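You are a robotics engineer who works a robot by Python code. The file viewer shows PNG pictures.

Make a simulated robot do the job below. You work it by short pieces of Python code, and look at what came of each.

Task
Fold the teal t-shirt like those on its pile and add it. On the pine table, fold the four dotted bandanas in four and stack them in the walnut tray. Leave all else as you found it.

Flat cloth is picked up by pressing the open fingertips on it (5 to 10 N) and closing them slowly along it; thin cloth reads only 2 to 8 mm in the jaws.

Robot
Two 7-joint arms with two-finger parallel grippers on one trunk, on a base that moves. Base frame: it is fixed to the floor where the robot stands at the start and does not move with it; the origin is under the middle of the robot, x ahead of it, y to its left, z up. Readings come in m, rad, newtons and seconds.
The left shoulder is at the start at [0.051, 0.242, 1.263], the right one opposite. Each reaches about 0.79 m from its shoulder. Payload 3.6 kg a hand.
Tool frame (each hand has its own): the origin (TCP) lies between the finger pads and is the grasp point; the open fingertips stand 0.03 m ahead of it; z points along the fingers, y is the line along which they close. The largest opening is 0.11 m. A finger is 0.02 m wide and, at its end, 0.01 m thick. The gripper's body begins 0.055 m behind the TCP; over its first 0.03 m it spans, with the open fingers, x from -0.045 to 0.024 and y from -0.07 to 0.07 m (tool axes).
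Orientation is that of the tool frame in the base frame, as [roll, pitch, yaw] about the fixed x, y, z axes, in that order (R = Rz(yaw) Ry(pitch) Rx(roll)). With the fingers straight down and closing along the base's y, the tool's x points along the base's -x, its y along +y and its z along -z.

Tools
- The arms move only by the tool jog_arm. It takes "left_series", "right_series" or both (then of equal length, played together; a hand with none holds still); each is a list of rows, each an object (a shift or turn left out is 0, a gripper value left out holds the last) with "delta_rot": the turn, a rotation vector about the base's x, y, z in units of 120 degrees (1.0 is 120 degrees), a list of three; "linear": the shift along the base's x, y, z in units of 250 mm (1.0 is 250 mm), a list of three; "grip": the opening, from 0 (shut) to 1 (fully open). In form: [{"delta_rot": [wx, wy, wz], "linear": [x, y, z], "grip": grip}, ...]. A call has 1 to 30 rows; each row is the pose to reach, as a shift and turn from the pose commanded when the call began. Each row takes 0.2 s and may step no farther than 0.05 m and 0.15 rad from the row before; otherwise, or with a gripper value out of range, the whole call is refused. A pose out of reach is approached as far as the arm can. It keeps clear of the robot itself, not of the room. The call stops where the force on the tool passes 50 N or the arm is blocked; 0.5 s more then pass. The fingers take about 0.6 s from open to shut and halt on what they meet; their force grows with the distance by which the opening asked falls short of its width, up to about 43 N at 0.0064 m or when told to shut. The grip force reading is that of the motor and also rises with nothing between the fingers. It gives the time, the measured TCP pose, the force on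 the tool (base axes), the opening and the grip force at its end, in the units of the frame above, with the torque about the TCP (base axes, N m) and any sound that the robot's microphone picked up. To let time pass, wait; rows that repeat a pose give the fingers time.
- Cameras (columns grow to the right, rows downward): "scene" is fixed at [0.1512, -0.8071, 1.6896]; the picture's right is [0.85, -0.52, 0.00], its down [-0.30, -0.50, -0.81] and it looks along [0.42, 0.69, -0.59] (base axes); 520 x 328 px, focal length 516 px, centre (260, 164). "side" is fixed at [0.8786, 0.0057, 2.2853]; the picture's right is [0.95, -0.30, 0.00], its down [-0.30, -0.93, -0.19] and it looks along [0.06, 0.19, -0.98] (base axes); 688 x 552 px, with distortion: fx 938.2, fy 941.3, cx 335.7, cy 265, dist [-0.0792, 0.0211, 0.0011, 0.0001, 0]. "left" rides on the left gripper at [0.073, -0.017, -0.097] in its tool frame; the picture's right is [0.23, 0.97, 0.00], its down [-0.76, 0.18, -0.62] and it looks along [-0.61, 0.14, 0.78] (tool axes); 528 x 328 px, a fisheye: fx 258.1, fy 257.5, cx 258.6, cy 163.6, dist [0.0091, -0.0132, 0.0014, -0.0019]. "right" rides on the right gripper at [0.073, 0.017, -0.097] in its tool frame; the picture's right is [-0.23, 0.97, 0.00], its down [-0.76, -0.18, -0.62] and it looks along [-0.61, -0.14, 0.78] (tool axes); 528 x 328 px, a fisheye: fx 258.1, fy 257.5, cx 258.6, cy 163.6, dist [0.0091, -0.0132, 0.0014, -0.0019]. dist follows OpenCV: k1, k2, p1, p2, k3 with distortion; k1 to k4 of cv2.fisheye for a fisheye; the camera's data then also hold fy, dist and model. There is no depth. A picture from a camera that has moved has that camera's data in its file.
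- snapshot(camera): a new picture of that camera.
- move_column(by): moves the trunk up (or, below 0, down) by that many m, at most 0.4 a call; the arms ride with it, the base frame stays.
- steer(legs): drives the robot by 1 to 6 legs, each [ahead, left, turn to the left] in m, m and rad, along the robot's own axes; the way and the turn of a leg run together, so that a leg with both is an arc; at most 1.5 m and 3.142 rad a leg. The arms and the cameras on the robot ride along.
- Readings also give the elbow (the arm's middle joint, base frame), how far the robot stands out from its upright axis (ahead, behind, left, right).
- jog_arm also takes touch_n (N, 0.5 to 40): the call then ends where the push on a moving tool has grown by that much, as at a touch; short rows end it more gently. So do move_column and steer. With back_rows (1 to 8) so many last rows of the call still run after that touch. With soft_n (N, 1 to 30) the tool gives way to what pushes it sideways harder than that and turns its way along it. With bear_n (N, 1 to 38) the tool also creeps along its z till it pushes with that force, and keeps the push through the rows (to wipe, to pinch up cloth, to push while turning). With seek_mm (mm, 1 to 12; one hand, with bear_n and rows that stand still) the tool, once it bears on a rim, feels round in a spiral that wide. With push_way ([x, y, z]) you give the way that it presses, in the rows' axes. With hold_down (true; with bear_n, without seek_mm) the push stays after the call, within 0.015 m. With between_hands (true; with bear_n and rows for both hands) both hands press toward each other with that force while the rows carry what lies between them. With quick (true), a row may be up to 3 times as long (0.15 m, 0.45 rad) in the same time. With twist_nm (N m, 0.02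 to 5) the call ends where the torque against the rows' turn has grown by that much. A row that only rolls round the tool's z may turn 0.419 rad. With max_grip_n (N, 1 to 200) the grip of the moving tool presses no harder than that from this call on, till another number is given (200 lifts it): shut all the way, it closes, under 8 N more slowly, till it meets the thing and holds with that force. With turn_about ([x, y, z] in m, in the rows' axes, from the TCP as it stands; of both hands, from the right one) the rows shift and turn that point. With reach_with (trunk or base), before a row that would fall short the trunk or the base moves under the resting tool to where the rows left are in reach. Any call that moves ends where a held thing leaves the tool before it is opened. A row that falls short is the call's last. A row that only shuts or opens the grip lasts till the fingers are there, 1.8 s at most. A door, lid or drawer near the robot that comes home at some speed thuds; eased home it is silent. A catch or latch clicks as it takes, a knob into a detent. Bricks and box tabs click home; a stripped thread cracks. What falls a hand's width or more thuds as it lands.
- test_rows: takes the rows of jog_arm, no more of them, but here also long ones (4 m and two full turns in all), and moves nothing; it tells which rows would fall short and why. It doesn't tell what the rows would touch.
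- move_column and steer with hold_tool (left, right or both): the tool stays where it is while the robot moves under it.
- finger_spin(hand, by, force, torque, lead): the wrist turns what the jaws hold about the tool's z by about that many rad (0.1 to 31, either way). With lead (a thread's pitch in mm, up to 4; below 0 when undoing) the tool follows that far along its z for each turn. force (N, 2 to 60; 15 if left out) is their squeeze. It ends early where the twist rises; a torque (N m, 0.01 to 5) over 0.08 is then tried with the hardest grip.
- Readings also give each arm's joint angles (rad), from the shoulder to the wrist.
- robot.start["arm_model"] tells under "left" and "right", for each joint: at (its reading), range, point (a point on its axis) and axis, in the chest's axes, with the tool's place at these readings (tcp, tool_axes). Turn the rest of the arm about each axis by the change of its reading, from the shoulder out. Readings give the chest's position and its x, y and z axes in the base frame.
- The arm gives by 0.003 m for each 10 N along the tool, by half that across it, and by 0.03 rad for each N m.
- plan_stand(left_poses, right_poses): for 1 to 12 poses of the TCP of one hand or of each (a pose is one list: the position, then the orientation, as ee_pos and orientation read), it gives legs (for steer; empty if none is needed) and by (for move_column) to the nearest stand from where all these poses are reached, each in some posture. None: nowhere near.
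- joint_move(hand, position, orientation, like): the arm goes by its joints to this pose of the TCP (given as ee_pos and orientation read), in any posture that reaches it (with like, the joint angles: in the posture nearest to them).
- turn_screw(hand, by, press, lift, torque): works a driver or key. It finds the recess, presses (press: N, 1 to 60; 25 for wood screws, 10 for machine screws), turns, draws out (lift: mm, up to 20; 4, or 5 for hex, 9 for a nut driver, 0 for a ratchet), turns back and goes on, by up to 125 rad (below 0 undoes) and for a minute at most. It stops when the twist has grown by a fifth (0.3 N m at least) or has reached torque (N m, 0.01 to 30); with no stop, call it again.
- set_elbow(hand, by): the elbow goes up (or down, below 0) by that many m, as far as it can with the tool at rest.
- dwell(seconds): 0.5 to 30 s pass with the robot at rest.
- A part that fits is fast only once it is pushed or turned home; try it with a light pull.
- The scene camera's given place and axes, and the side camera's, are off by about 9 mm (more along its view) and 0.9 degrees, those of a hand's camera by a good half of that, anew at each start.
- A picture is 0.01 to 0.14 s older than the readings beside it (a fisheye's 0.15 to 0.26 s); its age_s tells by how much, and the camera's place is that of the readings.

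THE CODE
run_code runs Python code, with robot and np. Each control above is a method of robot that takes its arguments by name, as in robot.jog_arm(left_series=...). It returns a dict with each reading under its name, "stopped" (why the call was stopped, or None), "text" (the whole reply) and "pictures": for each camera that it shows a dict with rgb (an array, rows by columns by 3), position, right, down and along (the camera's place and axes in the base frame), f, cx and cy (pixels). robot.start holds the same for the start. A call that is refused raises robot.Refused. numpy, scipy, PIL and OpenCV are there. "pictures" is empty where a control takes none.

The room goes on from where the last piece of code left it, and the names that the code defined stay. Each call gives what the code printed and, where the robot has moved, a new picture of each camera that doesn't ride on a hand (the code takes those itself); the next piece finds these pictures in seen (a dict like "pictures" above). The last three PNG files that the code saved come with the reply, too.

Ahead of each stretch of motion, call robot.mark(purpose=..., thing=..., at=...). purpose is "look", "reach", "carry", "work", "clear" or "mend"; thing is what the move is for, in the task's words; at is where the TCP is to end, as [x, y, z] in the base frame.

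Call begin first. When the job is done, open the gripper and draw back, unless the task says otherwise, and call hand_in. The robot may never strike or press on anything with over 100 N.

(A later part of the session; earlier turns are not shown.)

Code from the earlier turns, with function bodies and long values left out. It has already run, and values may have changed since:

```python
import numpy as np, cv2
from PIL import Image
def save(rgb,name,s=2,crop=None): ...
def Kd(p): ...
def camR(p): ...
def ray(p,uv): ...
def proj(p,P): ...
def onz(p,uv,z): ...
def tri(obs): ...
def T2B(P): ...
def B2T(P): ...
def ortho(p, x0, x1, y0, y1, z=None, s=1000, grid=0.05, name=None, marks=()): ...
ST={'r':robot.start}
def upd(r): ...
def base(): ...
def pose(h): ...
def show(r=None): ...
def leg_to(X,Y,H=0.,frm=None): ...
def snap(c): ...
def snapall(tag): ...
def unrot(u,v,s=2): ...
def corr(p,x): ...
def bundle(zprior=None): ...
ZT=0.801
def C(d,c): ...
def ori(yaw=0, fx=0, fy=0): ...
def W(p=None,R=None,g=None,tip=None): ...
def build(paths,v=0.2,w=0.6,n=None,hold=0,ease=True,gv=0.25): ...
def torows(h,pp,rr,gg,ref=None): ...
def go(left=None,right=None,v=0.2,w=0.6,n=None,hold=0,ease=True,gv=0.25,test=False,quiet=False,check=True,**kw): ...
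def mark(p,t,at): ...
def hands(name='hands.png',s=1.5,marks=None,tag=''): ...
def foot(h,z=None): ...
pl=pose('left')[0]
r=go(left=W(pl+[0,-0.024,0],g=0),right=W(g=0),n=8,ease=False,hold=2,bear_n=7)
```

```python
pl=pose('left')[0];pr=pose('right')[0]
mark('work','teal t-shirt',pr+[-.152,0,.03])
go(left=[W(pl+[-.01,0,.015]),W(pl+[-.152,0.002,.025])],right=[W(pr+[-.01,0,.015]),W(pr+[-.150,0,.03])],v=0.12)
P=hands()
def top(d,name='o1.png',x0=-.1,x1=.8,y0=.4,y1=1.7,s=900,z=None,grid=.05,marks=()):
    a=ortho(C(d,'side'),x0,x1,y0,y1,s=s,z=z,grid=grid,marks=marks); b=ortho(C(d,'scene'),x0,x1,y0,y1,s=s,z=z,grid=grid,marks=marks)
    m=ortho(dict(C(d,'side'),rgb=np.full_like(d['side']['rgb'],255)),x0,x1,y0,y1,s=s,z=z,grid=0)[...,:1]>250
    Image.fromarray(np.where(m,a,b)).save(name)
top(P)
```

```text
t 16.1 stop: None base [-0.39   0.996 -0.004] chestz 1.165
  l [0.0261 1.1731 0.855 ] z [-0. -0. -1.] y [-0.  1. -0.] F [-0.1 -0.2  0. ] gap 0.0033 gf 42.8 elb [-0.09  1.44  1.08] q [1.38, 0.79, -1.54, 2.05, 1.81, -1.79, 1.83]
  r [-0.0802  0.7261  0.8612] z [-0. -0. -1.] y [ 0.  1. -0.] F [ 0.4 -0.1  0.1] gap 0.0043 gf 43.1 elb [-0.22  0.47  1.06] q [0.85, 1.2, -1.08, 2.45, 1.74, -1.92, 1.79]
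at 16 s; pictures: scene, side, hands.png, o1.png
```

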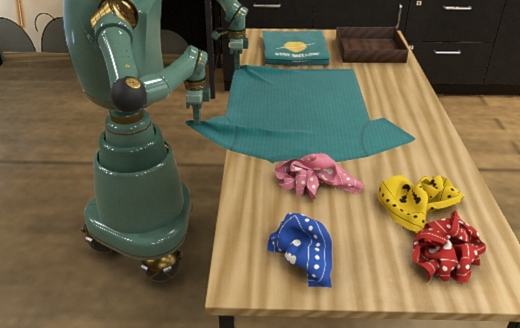

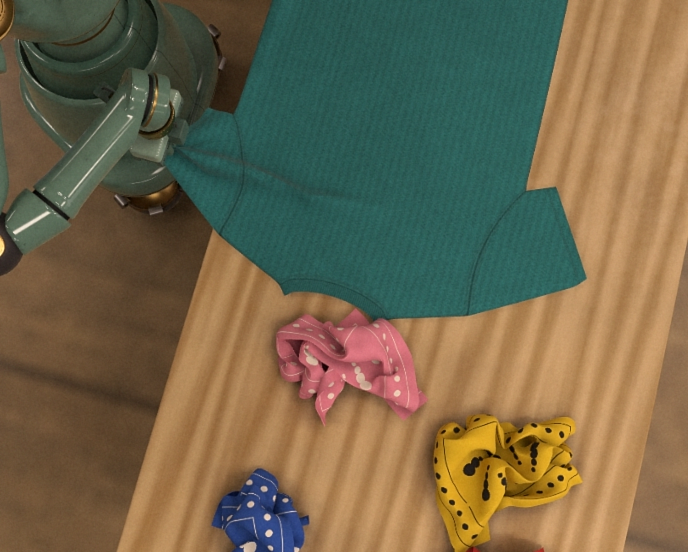

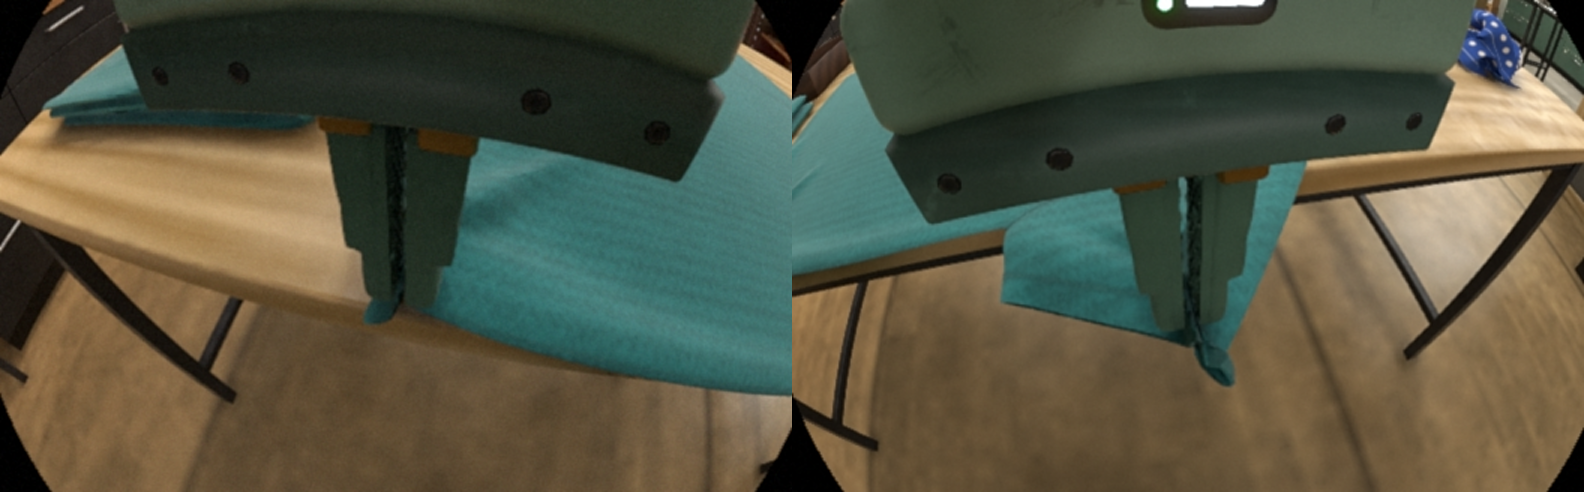

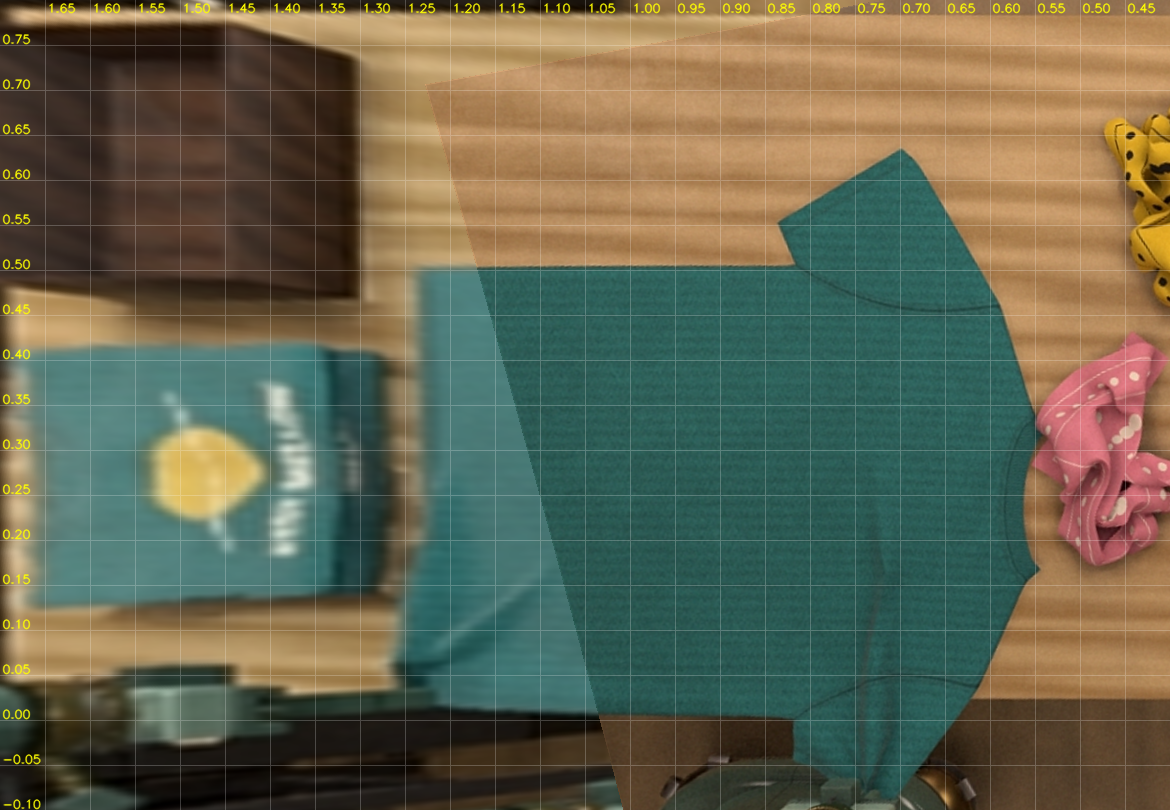

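```python
def arcw(Xf,s,Y,ang,fx,sign=-1,k=0.88,z0=0.808,g=None):
    # flap starts on side 'sign' of fold line Xf; exit point of cloth follows an ellipse
    R=ori(0,fx); a=np.radians(ang)
    E=np.array([Xf+sign*(s-.01)*np.cos(a),Y,z0+k*(s-.01)*np.sin(a)])
    return W(tip=E+(-sign)*0.01*R[:,0],R=R,g=g)
angs=[35,55,75,98]; fxs=[-4,-10,-16,-22]
Lw=[arcw(.118,.097,1.174,a,f,k=.95) for a,f in zip(angs,fxs)]
Rw=[arcw(.118,.204,0.724,a,f) for a,f in zip(angs,fxs)]
mark('work','teal t-shirt',Rw[-1]['tip'])
go(left=Lw,right=Rw,v=0.16)
r=upd(robot.steer(legs=[leg_to(-0.18,0.97,0.)],hold_tool='both')); show()
P=hands()
```

```text
t 19.2 stop: None base [-0.39   0.996 -0.004] chestz 1.1641
  l [0.1316 1.174  0.9212] z [-0.37 -0.   -0.93] y [-0.  1. -0.] F [0.1 0.1 0.3] gap 0.0033 gf 42.9 elb [-0.02  1.36  1.13] q [1.62, 0.48, -1.58, 1.25, 2.52, -2.17, 1.55]
  r [0.1471 0.7242 1.0088] z [-0.37  0.   -0.93] y [-0.01  1.    0.01] F [ 0.1 -0.3 -0.5] gap 0.0043 gf 43.2 elb [-0.04  0.6   1.18] q [1.8, 0.61, -1.59, 1.18, 2.79, -2.48, 1.55]
t 24.2 stop: None base [-0.182  0.971 -0.003] chestz 1.1645
  l [0.1346 1.174  0.9213] z [-0.37 -0.   -0.93] y [-0.  1. -0.] F [ 0.3 -0.3 -0.1] gap 0.0033 gf 43.3 elb [0.11 1.45 1.13] q [1.58, 0.94, -1.63, 2.25, 2.38, -1.92, 1.93]
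  r [0.15   0.7235 1.0082] z [-0.37  0.   -0.93] y [-0.  1.  0.] F [ 0.1 -0.  -0.2] gap 0.0043 gf 43.3 elb [0.08 0.47 1.18] q [1.84, 1.05, -1.6, 2.22, 2.75, -2.15, 1.93]
at 25 s; pictures: scene, side, hands.png
```

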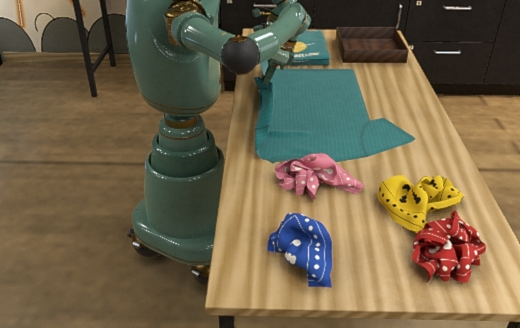

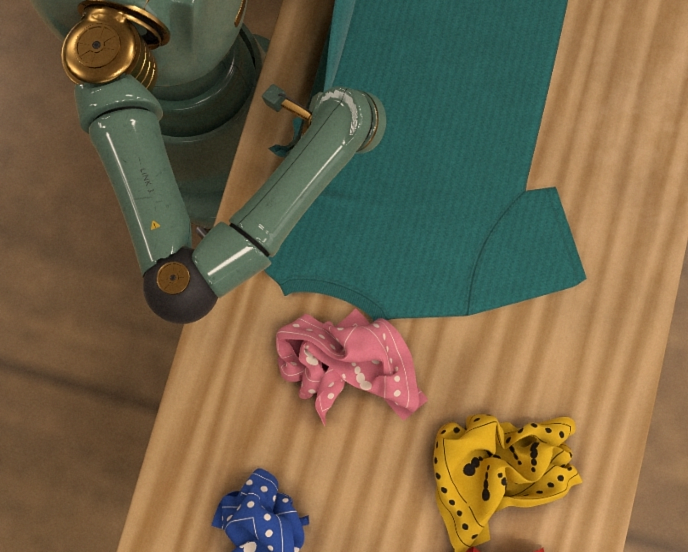

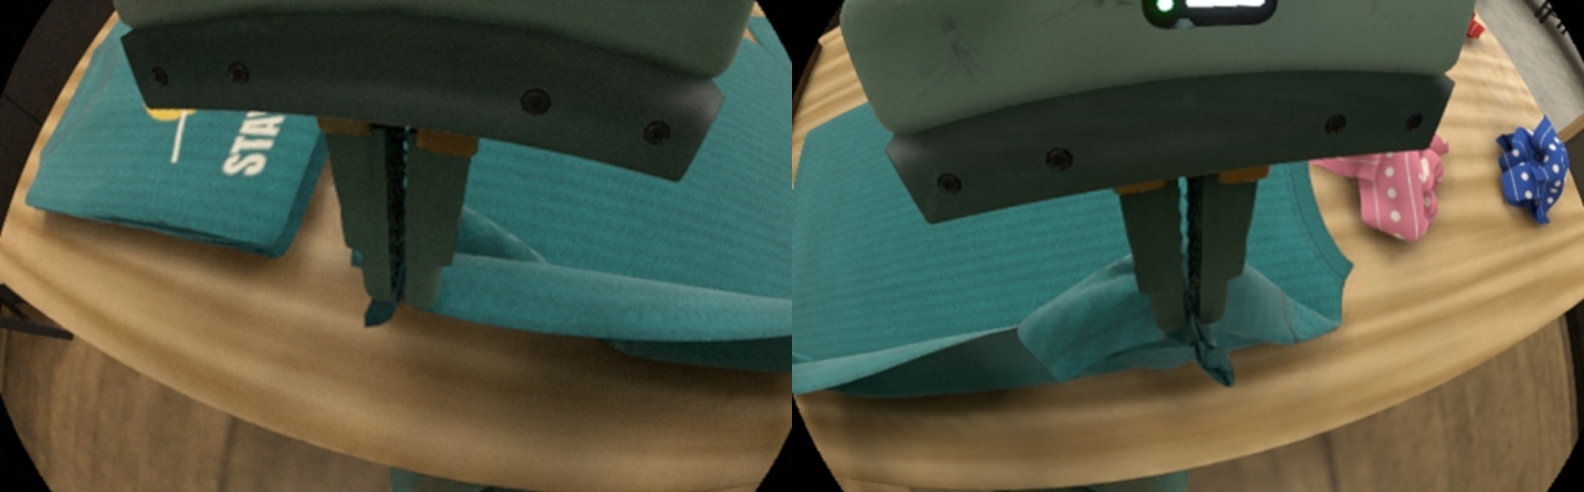

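```python
save(P['scene']['rgb'],'c.png',7,(210,30,340,175))
angs=[120,145,170]; fxs=[-32,-42,-50]
Lw=[arcw(.118,.097,1.174,a,f,k=.95) for a,f in zip(angs,fxs)]
Rw=[arcw(.118,.204,0.724,a,f) for a,f in zip(angs,fxs)]
print(Lw[-1]['tip'],Rw[-1]['tip'])
go(left=Lw,right=Rw,v=0.16,test=True)
```

```text
[0.1972504  1.174      0.83001247] [0.30262483 0.724      0.84530566]
9 rows: right hand would fall short: row 4, 5, 6, 7, 8, 9 (row 4: joint 5 at its end (1 is at the shoulder); short by 0.021 m and 0.052 rad; another posture of the arm reaches the last pose; with reach_with the robot looks for a place from which the rows are in reach)
at 25 s; pictures: scene, side, c.png
```

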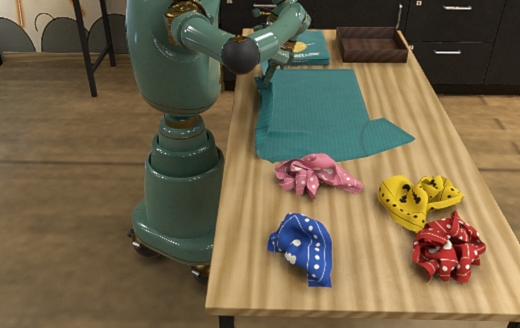

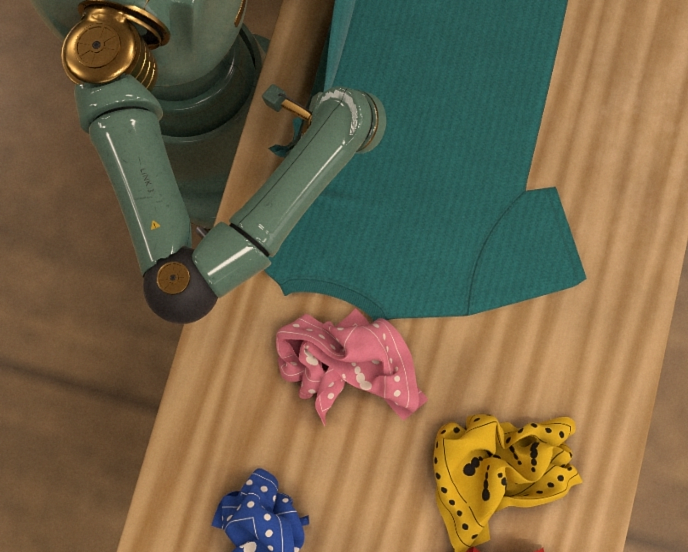

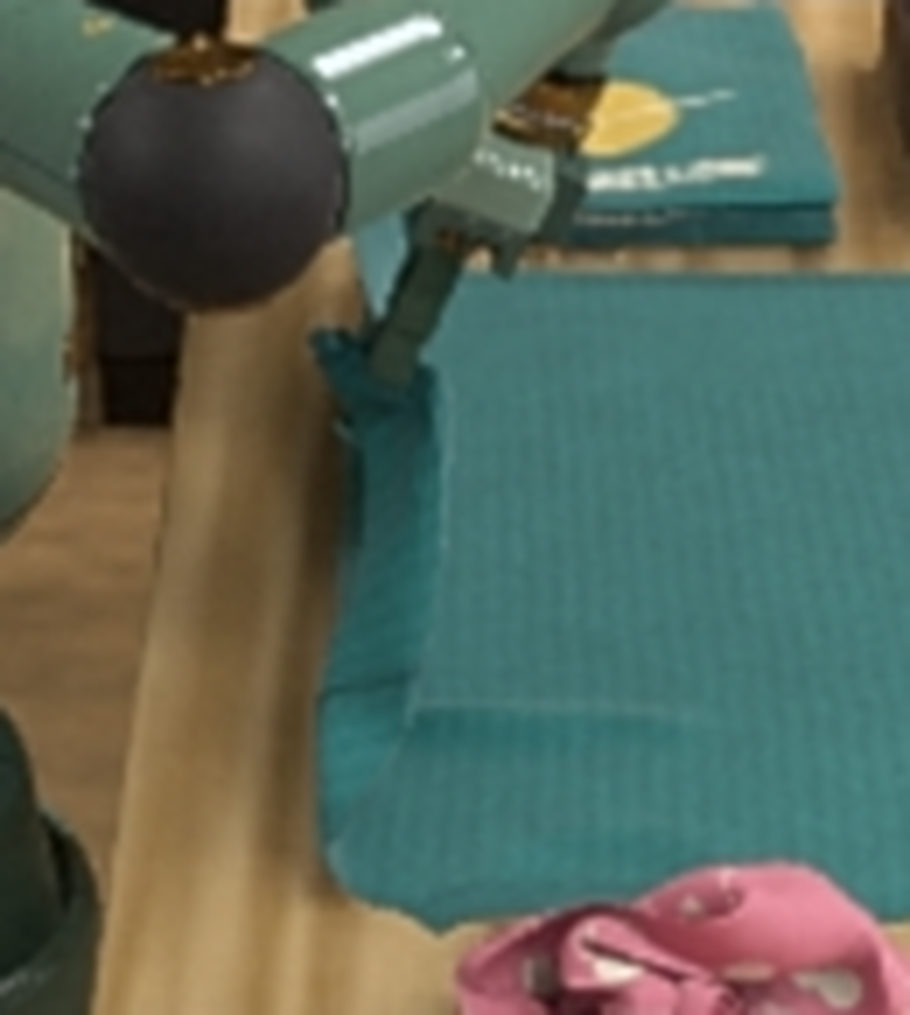

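```python
angs=[120,145,170]
for fxs in ([-25,-32,-42],[-24,-30,-36],[-23,-26,-30]):
    Lw=[arcw(.118,.097,1.174,a,f,k=.95) for a,f in zip(angs,[-32,-42,-50])]
    Rw=[arcw(.118,.204,0.724,a,f) for a,f in zip(angs,fxs)]
    go(left=Lw,right=Rw,v=0.16,test=True)
```

```text
9 rows: every row is in reach
9 rows: every row is in reach
9 rows: every row is in reach
at 25 s; pictures: scene, side
```

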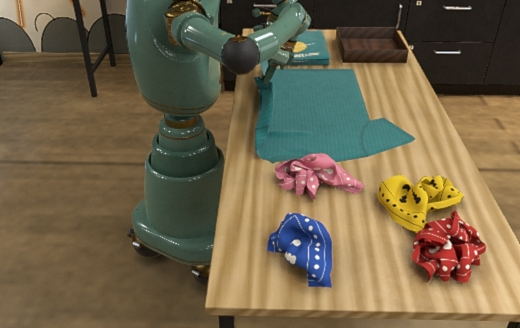

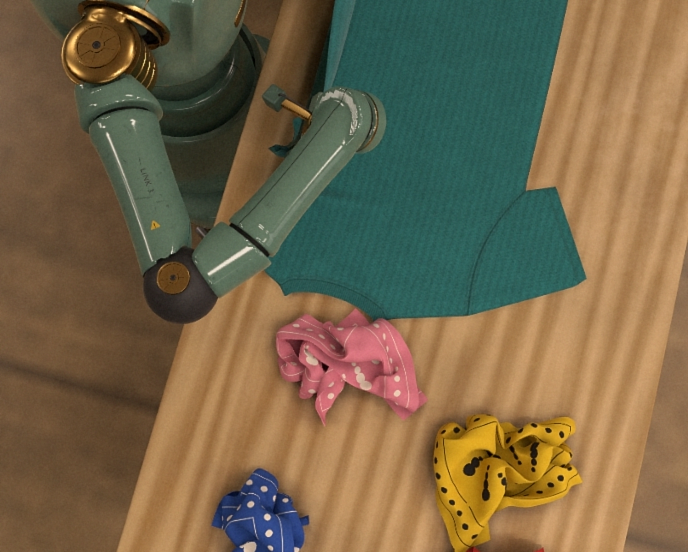

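```python
Lw=[arcw(.118,.097,1.174,a,f,k=.95) for a,f in zip(angs,[-32,-42,-50])]
Rw=[arcw(.118,.204,0.724,a,f) for a,f in zip(angs,[-25,-32,-42])]
mark('work','teal t-shirt',Rw[-1]['tip'])
go(left=Lw,right=Rw,v=0.14)
P=hands(); top(P,x0=-.05,x1=.7,y0=.45,y1=1.35,s=1000)
```

```text
t 28.0 stop: None base [-0.182  0.971 -0.003] chestz 1.1648
  l [0.2198 1.1737 0.8497] z [-0.76 -0.   -0.65] y [-0.  1. -0.] F [ 0.6 -0.1  0.5] gap 0.0033 gf 43.6 elb [0.16 1.36 1.08] q [1.44, 0.58, -1.72, 1.37, 2.86, -2.3, 1.66]
  r [0.321  0.7234 0.8665] z [-0.67  0.   -0.75] y [0. 1. 0.] F [ 0.1 -0.  -0.2] gap 0.0043 gf 43.4 elb [0.18 0.62 1.08] q [1.48, 0.43, -1.6, 0.88, 2.85, -2.58, 1.54]
at 28 s; pictures: scene, side, hands.png, o1.png
```

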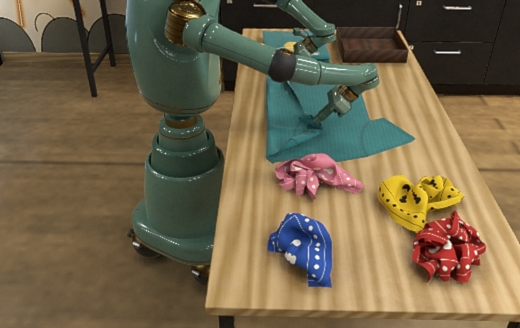

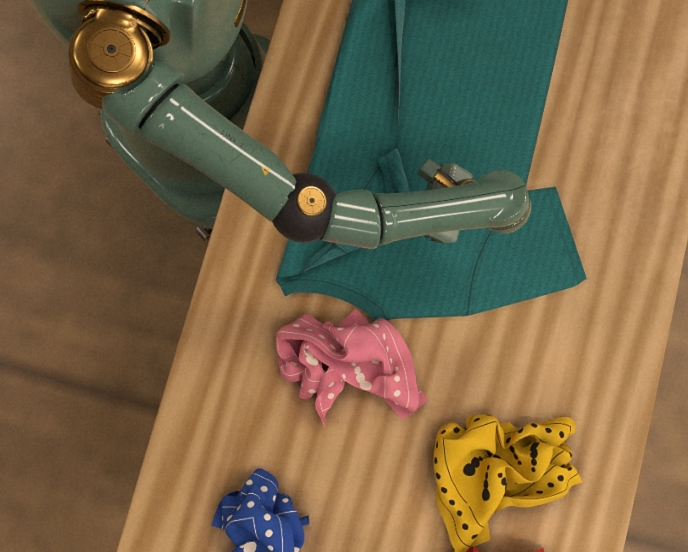

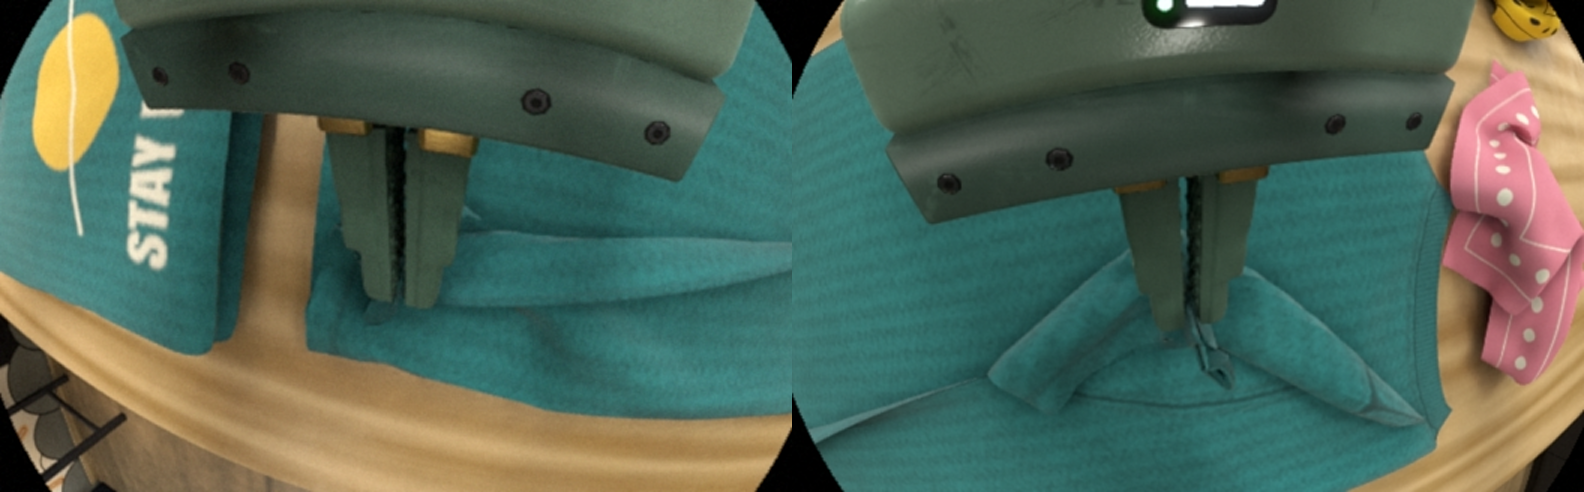

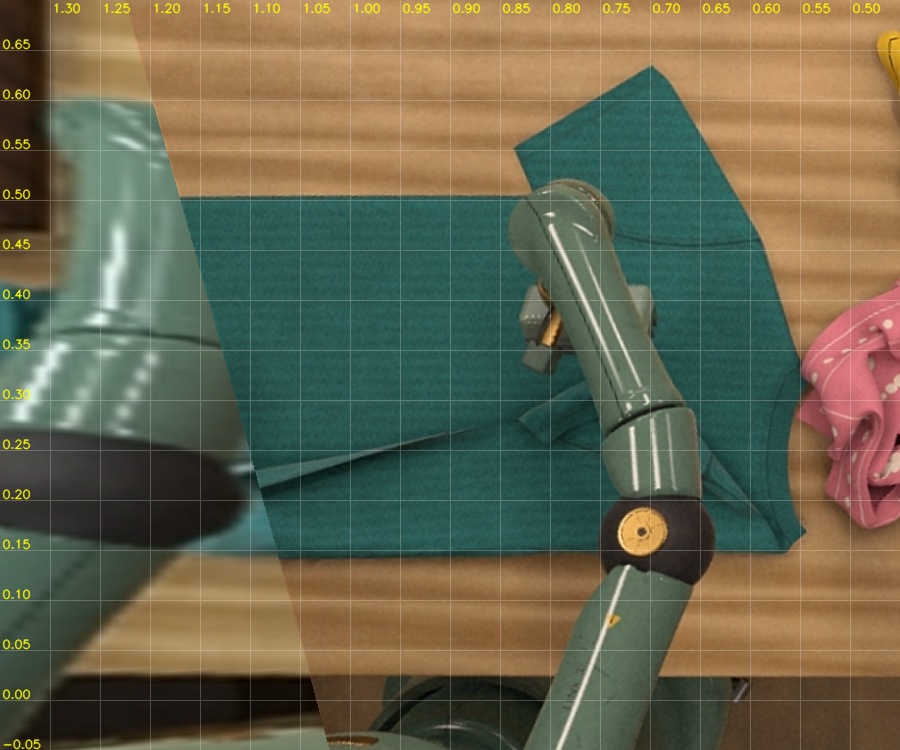

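```python
Lw=[W(tip=[.165,1.174,.875],R=ori(0,-42)),W(tip=[.112,1.174,.885],R=ori(0,-40))]
Rw=[W(tip=[.225,.724,.935],R=ori(0,-28)),W(tip=[.125,.724,.965],R=ori(0,-24))]
mark('mend','teal t-shirt',Rw[-1]['tip'])
go(left=Lw,right=Rw,v=0.16)
P=hands(); top(P,x0=-.05,x1=.55,y0=.45,y1=1.35,s=1000)
```

```text
t 30.5 stop: None base [-0.182  0.971 -0.003] chestz 1.1638
  l [0.1317 1.1741 0.9085] z [-0.65  0.   -0.76] y [0. 1. 0.] F [ 0.5 -0.5  0.2] gap 0.0033 gf 43.3 elb [0.12 1.43 1.11] q [1.53, 0.85, -1.68, 2.01, 2.68, -2.06, 1.86]
  r [0.1368 0.7244 0.9938] z [-0.41 -0.   -0.91] y [-0.  1. -0.] F [ 0.4 -0.1 -0.6] gap 0.0043 gf 42.7 elb [0.08 0.47 1.16] q [1.73, 1.06, -1.53, 2.24, 2.75, -2.19, 1.99]
at 31 s; pictures: scene, side, hands.png, o1.png
```

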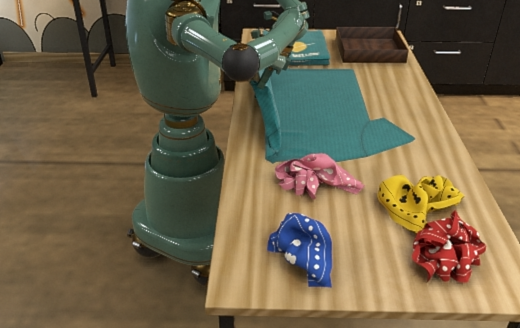

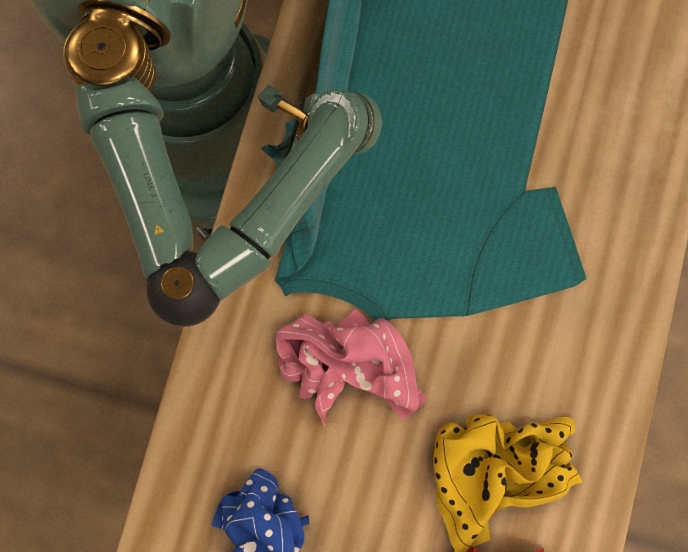

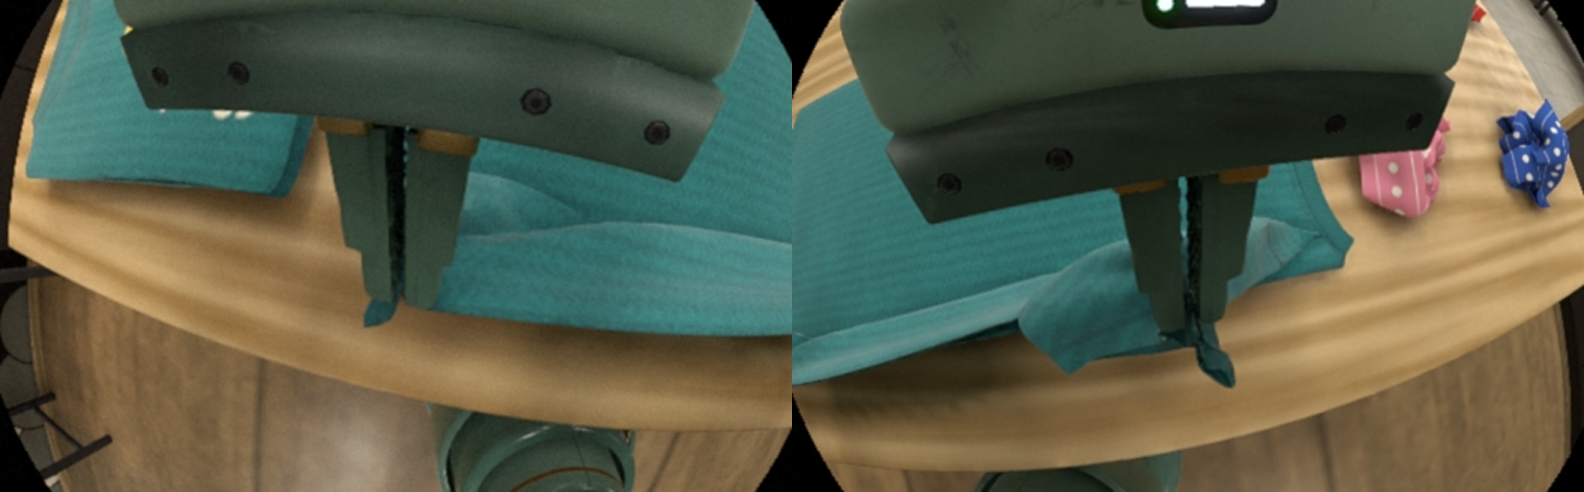

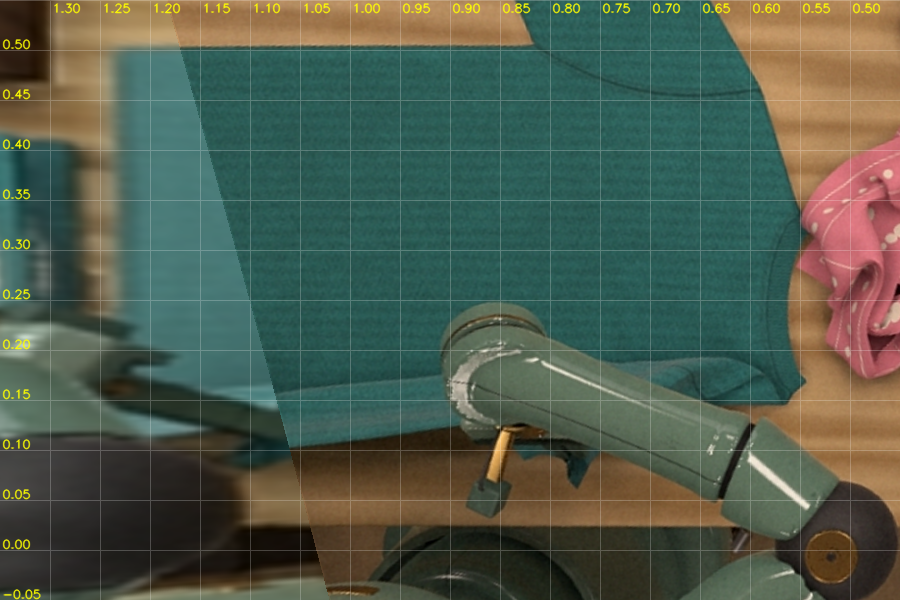

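```python
for fx,x,z in ((-24,.03,.965),(-32,.03,.965),(-35,.02,.95),(-30,.05,.975)):
    go(left=W(tip=[.07,1.174,.87],R=ori(0,-35)),right=W(tip=[x,.715,z],R=ori(0,fx)),test=True)
```

```text
4 rows: right hand would fall short: row 3, 4 (row 3: joint 4 at its end (1 is at the shoulder); short by 0.009 m and 0.0 rad; the last pose is in reach with the trunk moved by 0.1 m; with reach_with the robot looks for a place from which the rows are in reach)
4 rows: every row is in reach
4 rows: every row is in reach
3 rows: every row is in reach
at 31 s; pictures: scene, side
```

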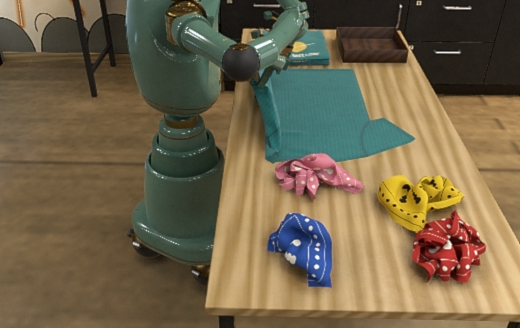

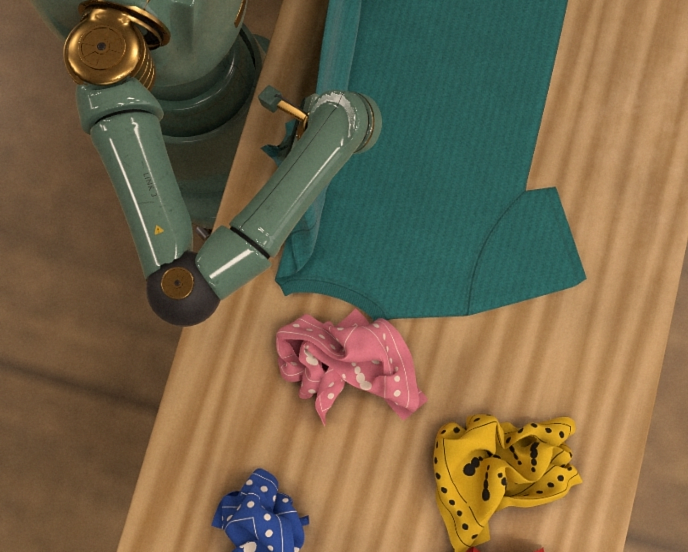

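```python
mark('mend','teal t-shirt',[.015,.722,.99])
go(left=W(tip=[.068,1.174,.875],R=ori(0,-40)),right=W(tip=[.012,.722,.968],R=ori(0,-36)),v=.15)
P=hands(); save(P['scene']['rgb'],'c.png',5,(190,20,340,175))
```

```text
t 32.1 stop: None base [-0.182  0.971 -0.003] chestz 1.1638
  l [0.0864 1.1741 0.898 ] z [-0.64  0.   -0.77] y [0. 1. 0.] F [ 0.3 -0.1  0.4] gap 0.0033 gf 42.9 elb [0.11 1.44 1.1 ] q [1.48, 0.91, -1.68, 2.18, 2.55, -1.96, 1.91]
  r [0.0308 0.7218 0.9926] z [-0.59  0.   -0.81] y [0. 1. 0.] F [ 0.6  0.  -0.3] gap 0.0043 gf 43.1 elb [0.04 0.45 1.16] q [1.7, 1.18, -1.6, 2.51, 2.84, -2.09, 2.07]
at 33 s; pictures: scene, side, hands.png, c.png
```

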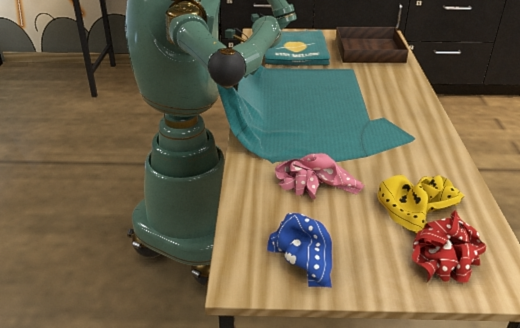

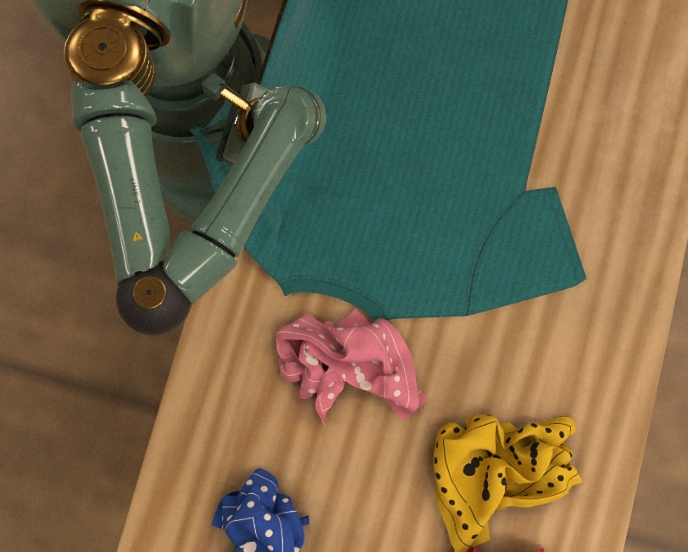

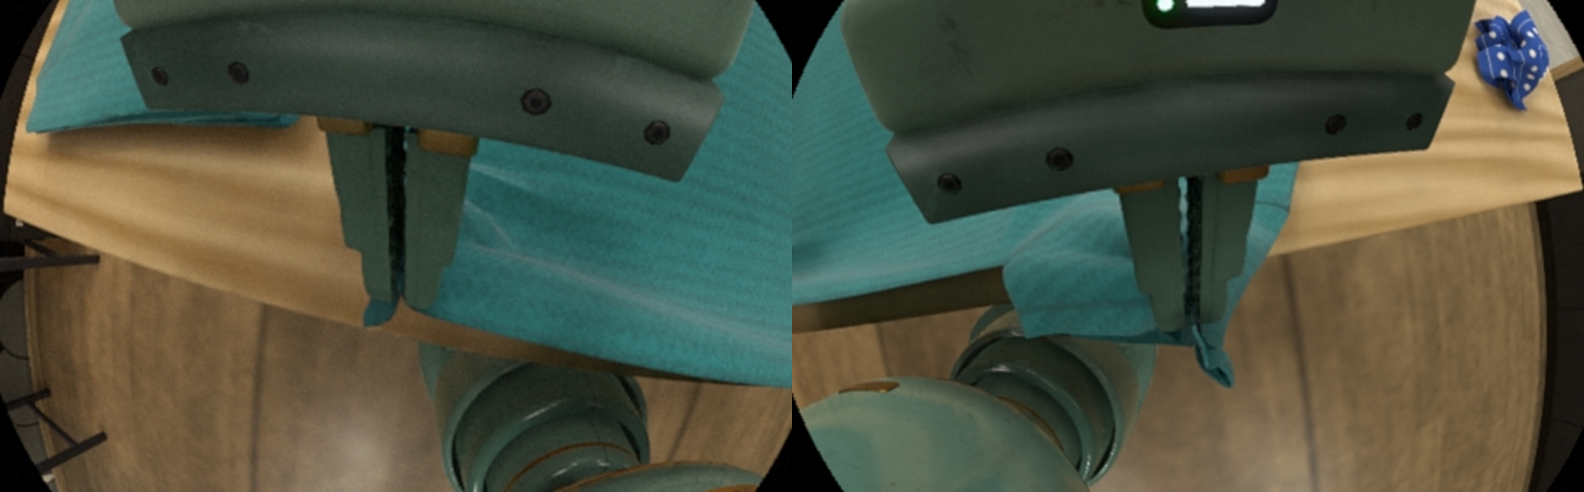

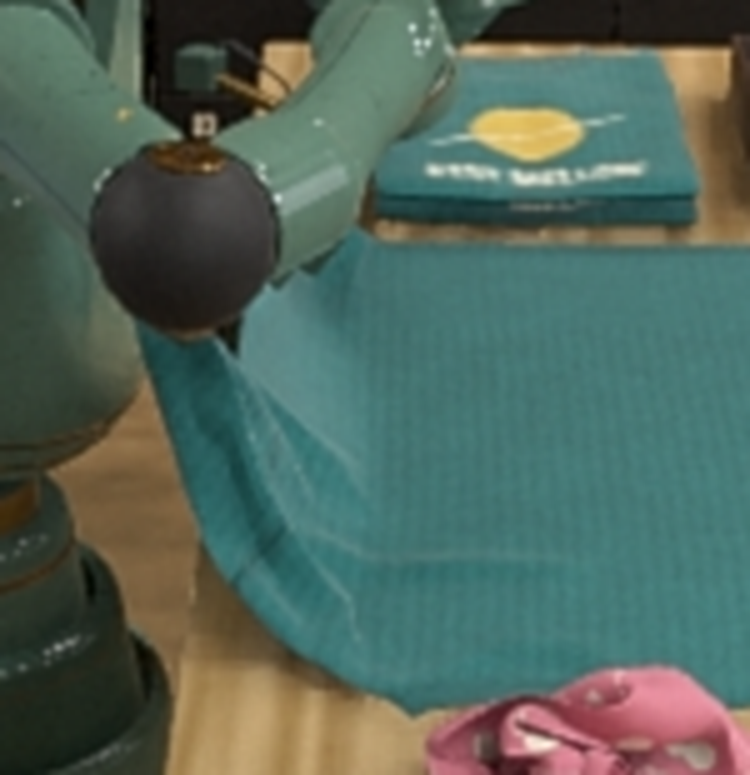

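```python
Lw=[W(tip=[.108,1.174,.888],R=ori(0,-44)),W(tip=[.135,1.174,.875],R=ori(0,-47)),W(tip=[.15,1.174,.858],R=ori(0,-50))]
Rw=[W(tip=[.115,.724,.968],R=ori(0,-29)),W(tip=[.195,.724,.925],R=ori(0,-31)),W(tip=[.24,.724,.865],R=ori(0,-40))]
mark('work','teal t-shirt',Rw[-1]['tip'])
go(left=Lw,right=Rw,v=0.14)
P=hands(); top(P,x0=-.05,x1=.55,y0=.45,y1=1.35,s=1000)
```

```text
t 35.2 stop: None base [-0.182  0.971 -0.003] chestz 1.1648
  l [0.1737 1.1737 0.8771] z [-0.77 -0.01 -0.64] y [-0.    1.   -0.01] F [-0.1 -0.2  0.6] gap 0.0033 gf 42.6 elb [0.15 1.39 1.1 ] q [1.5, 0.7, -1.76, 1.66, 2.84, -2.18, 1.72]
  r [0.2582 0.724  0.8869] z [-0.64  0.   -0.77] y [-0.  1.  0.] F [ 0.7  0.4 -0.2] gap 0.0043 gf 42.8 elb [0.15 0.55 1.1 ] q [1.5, 0.68, -1.6, 1.41, 2.78, -2.39, 1.67]
at 36 s; pictures: scene, side, hands.png, o1.png
```

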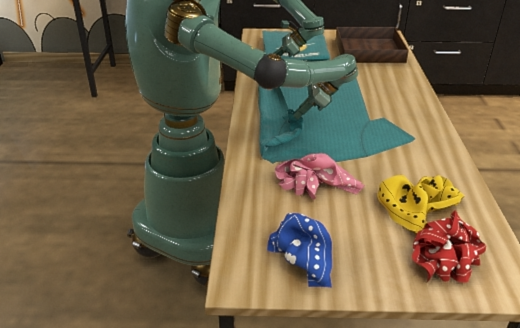

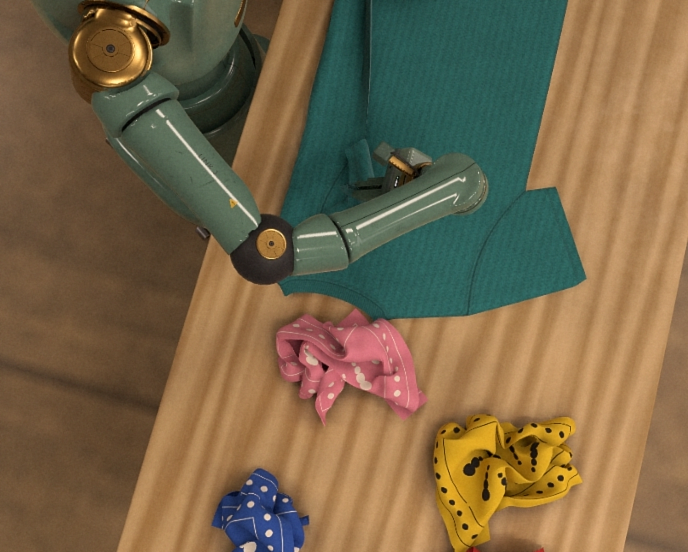

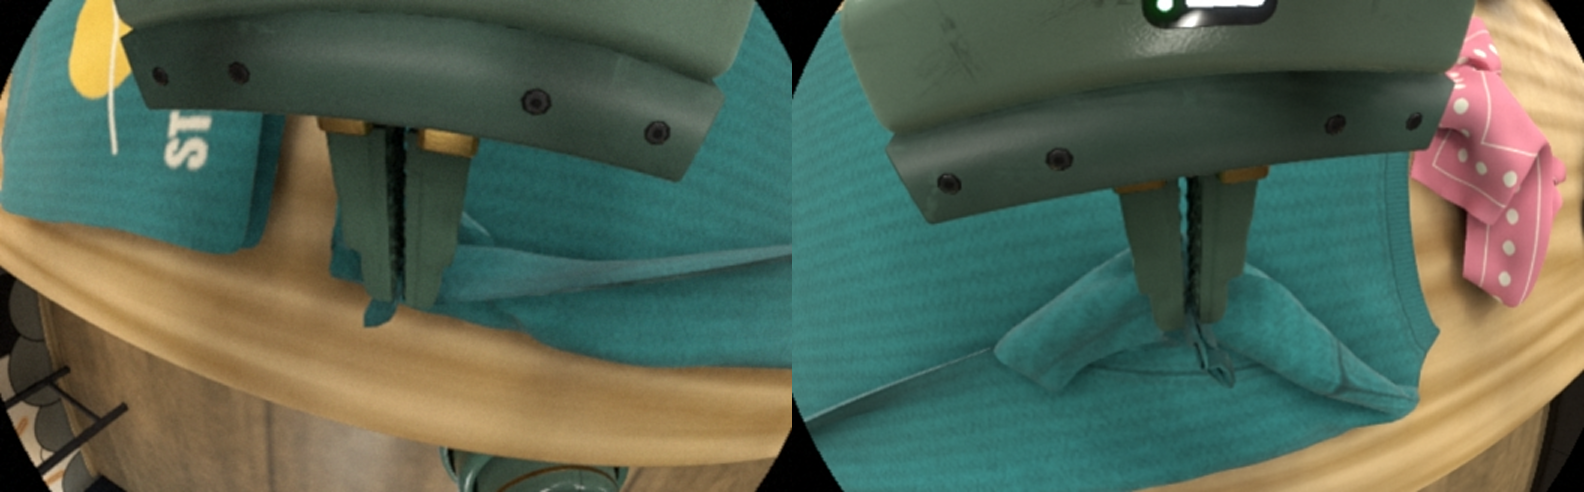

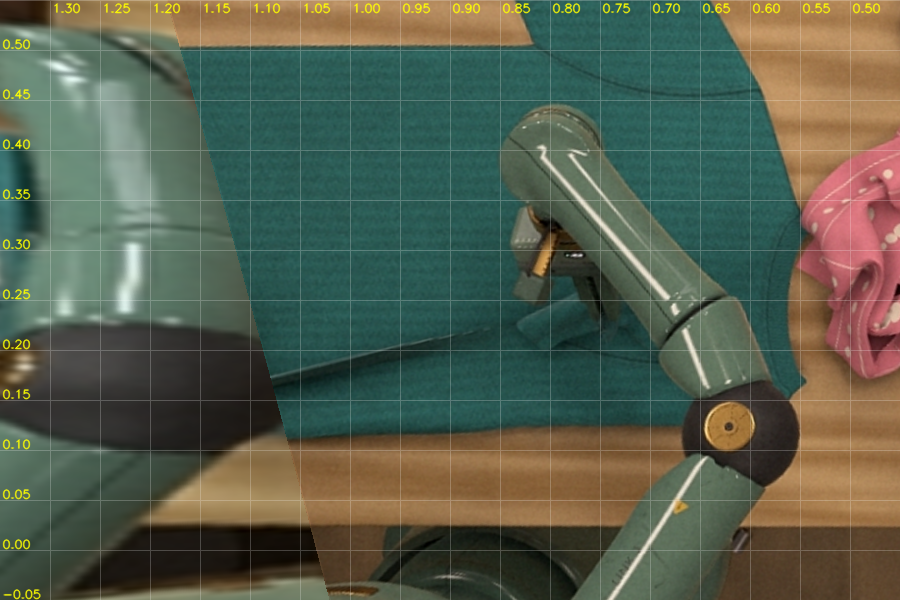

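```python
Lw=[W(tip=[.158,1.176,.857],g=.12),W(tip=[.185,1.18,.855],g=.4),W(tip=[.25,1.18,.875],R=ori(0,-30),g=.45)]
Rw=[W(tip=[.245,.724,.862],g=.12),W(tip=[.275,.724,.86],g=.4),W(tip=[.345,.724,.895],R=ori(0,-20),g=.45)]
mark('clear','teal t-shirt',Rw[-1]['tip'])
go(left=Lw,right=Rw,v=0.12,gv=.12)
P=hands(); top(P,x0=-.05,x1=.7,y0=.45,y1=1.35,s=1000)
```

```text
Traceback (most recent call last):
  File "code24", line 5, in <module>
    go(left=Lw,right=Rw,v=0.12,gv=.12)
    ~~^^^^^^^^^^^^^^^^^^^^^^^^^^^^^^^^
  File "code11", line 56, in go
    if 'short' in tx and 'no row' not in tx.lower(): raise RuntimeError('%d rows: '%N+tx)
                                                     ^^^^^^^^^^^^^^^^^^^^^^^^^^^^^^^^^^^^
RuntimeError: 8 rows: left hand would fall short: row 3, 4 (row 3: joint 5 at its end (1 is at the shoulder); short by 0.007 m and 0.0 rad; another posture of the arm reaches the last pose; with reach_with the robot looks for a place from which the rows are in reach)
at 36 s; pictures: scene, side
```

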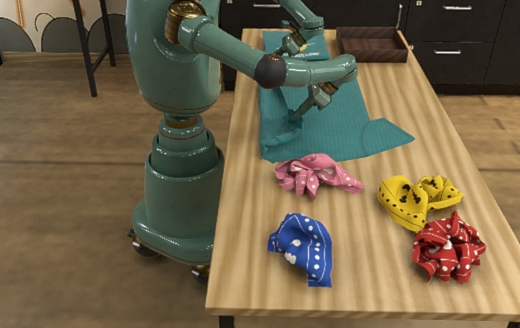

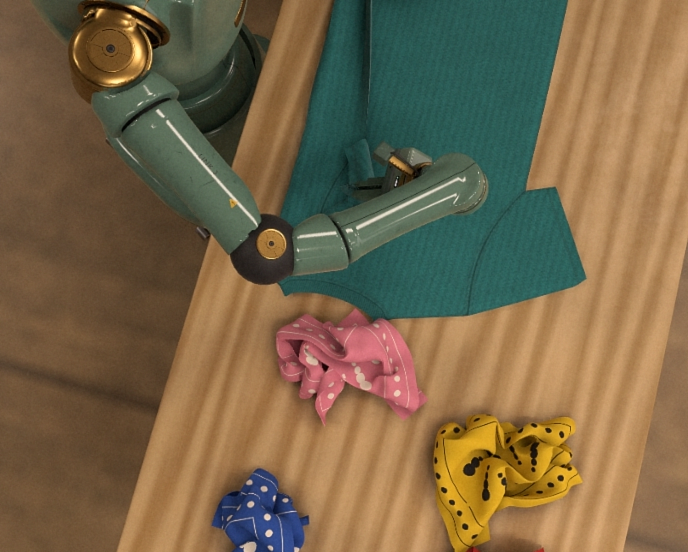

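```python
Lw=[W(tip=[.158,1.176,.857],g=.12,R=ori(0,-49)),W(tip=[.185,1.18,.855],g=.4,R=ori(0,-43)),W(tip=[.25,1.18,.875],R=ori(0,-25),g=.45)]
Rw=[W(tip=[.245,.724,.862],g=.12),W(tip=[.275,.724,.86],g=.4,R=ori(0,-36)),W(tip=[.345,.724,.895],R=ori(0,-18),g=.45)]
mark('clear','teal t-shirt',Rw[-1]['tip'])
go(left=Lw,right=Rw,v=0.12,gv=.12)
P=hands(); top(P,x0=-.05,x1=.7,y0=.45,y1=1.35,s=1000)
```

```text
t 37.9 stop: None base [-0.182  0.971 -0.003] chestz 1.1642
  l [0.2628 1.1809 0.9027] z [-0.42  0.01 -0.91] y [0.   1.   0.01] F [0.3 0.2 0.2] gap 0.0485 gf 0.1 elb [0.15 1.39 1.11] q [1.56, 0.72, -1.59, 1.65, 2.5, -2.11, 1.67]
  r [0.3541 0.7242 0.924 ] z [-0.31 -0.   -0.95] y [ 0.  1. -0.] F [0.  0.  0.2] gap 0.0492 gf 0.1 elb [0.17 0.57 1.11] q [1.52, 0.61, -1.38, 1.29, 2.43, -2.31, 1.53]
at 38 s; pictures: scene, side, hands.png, o1.png
```

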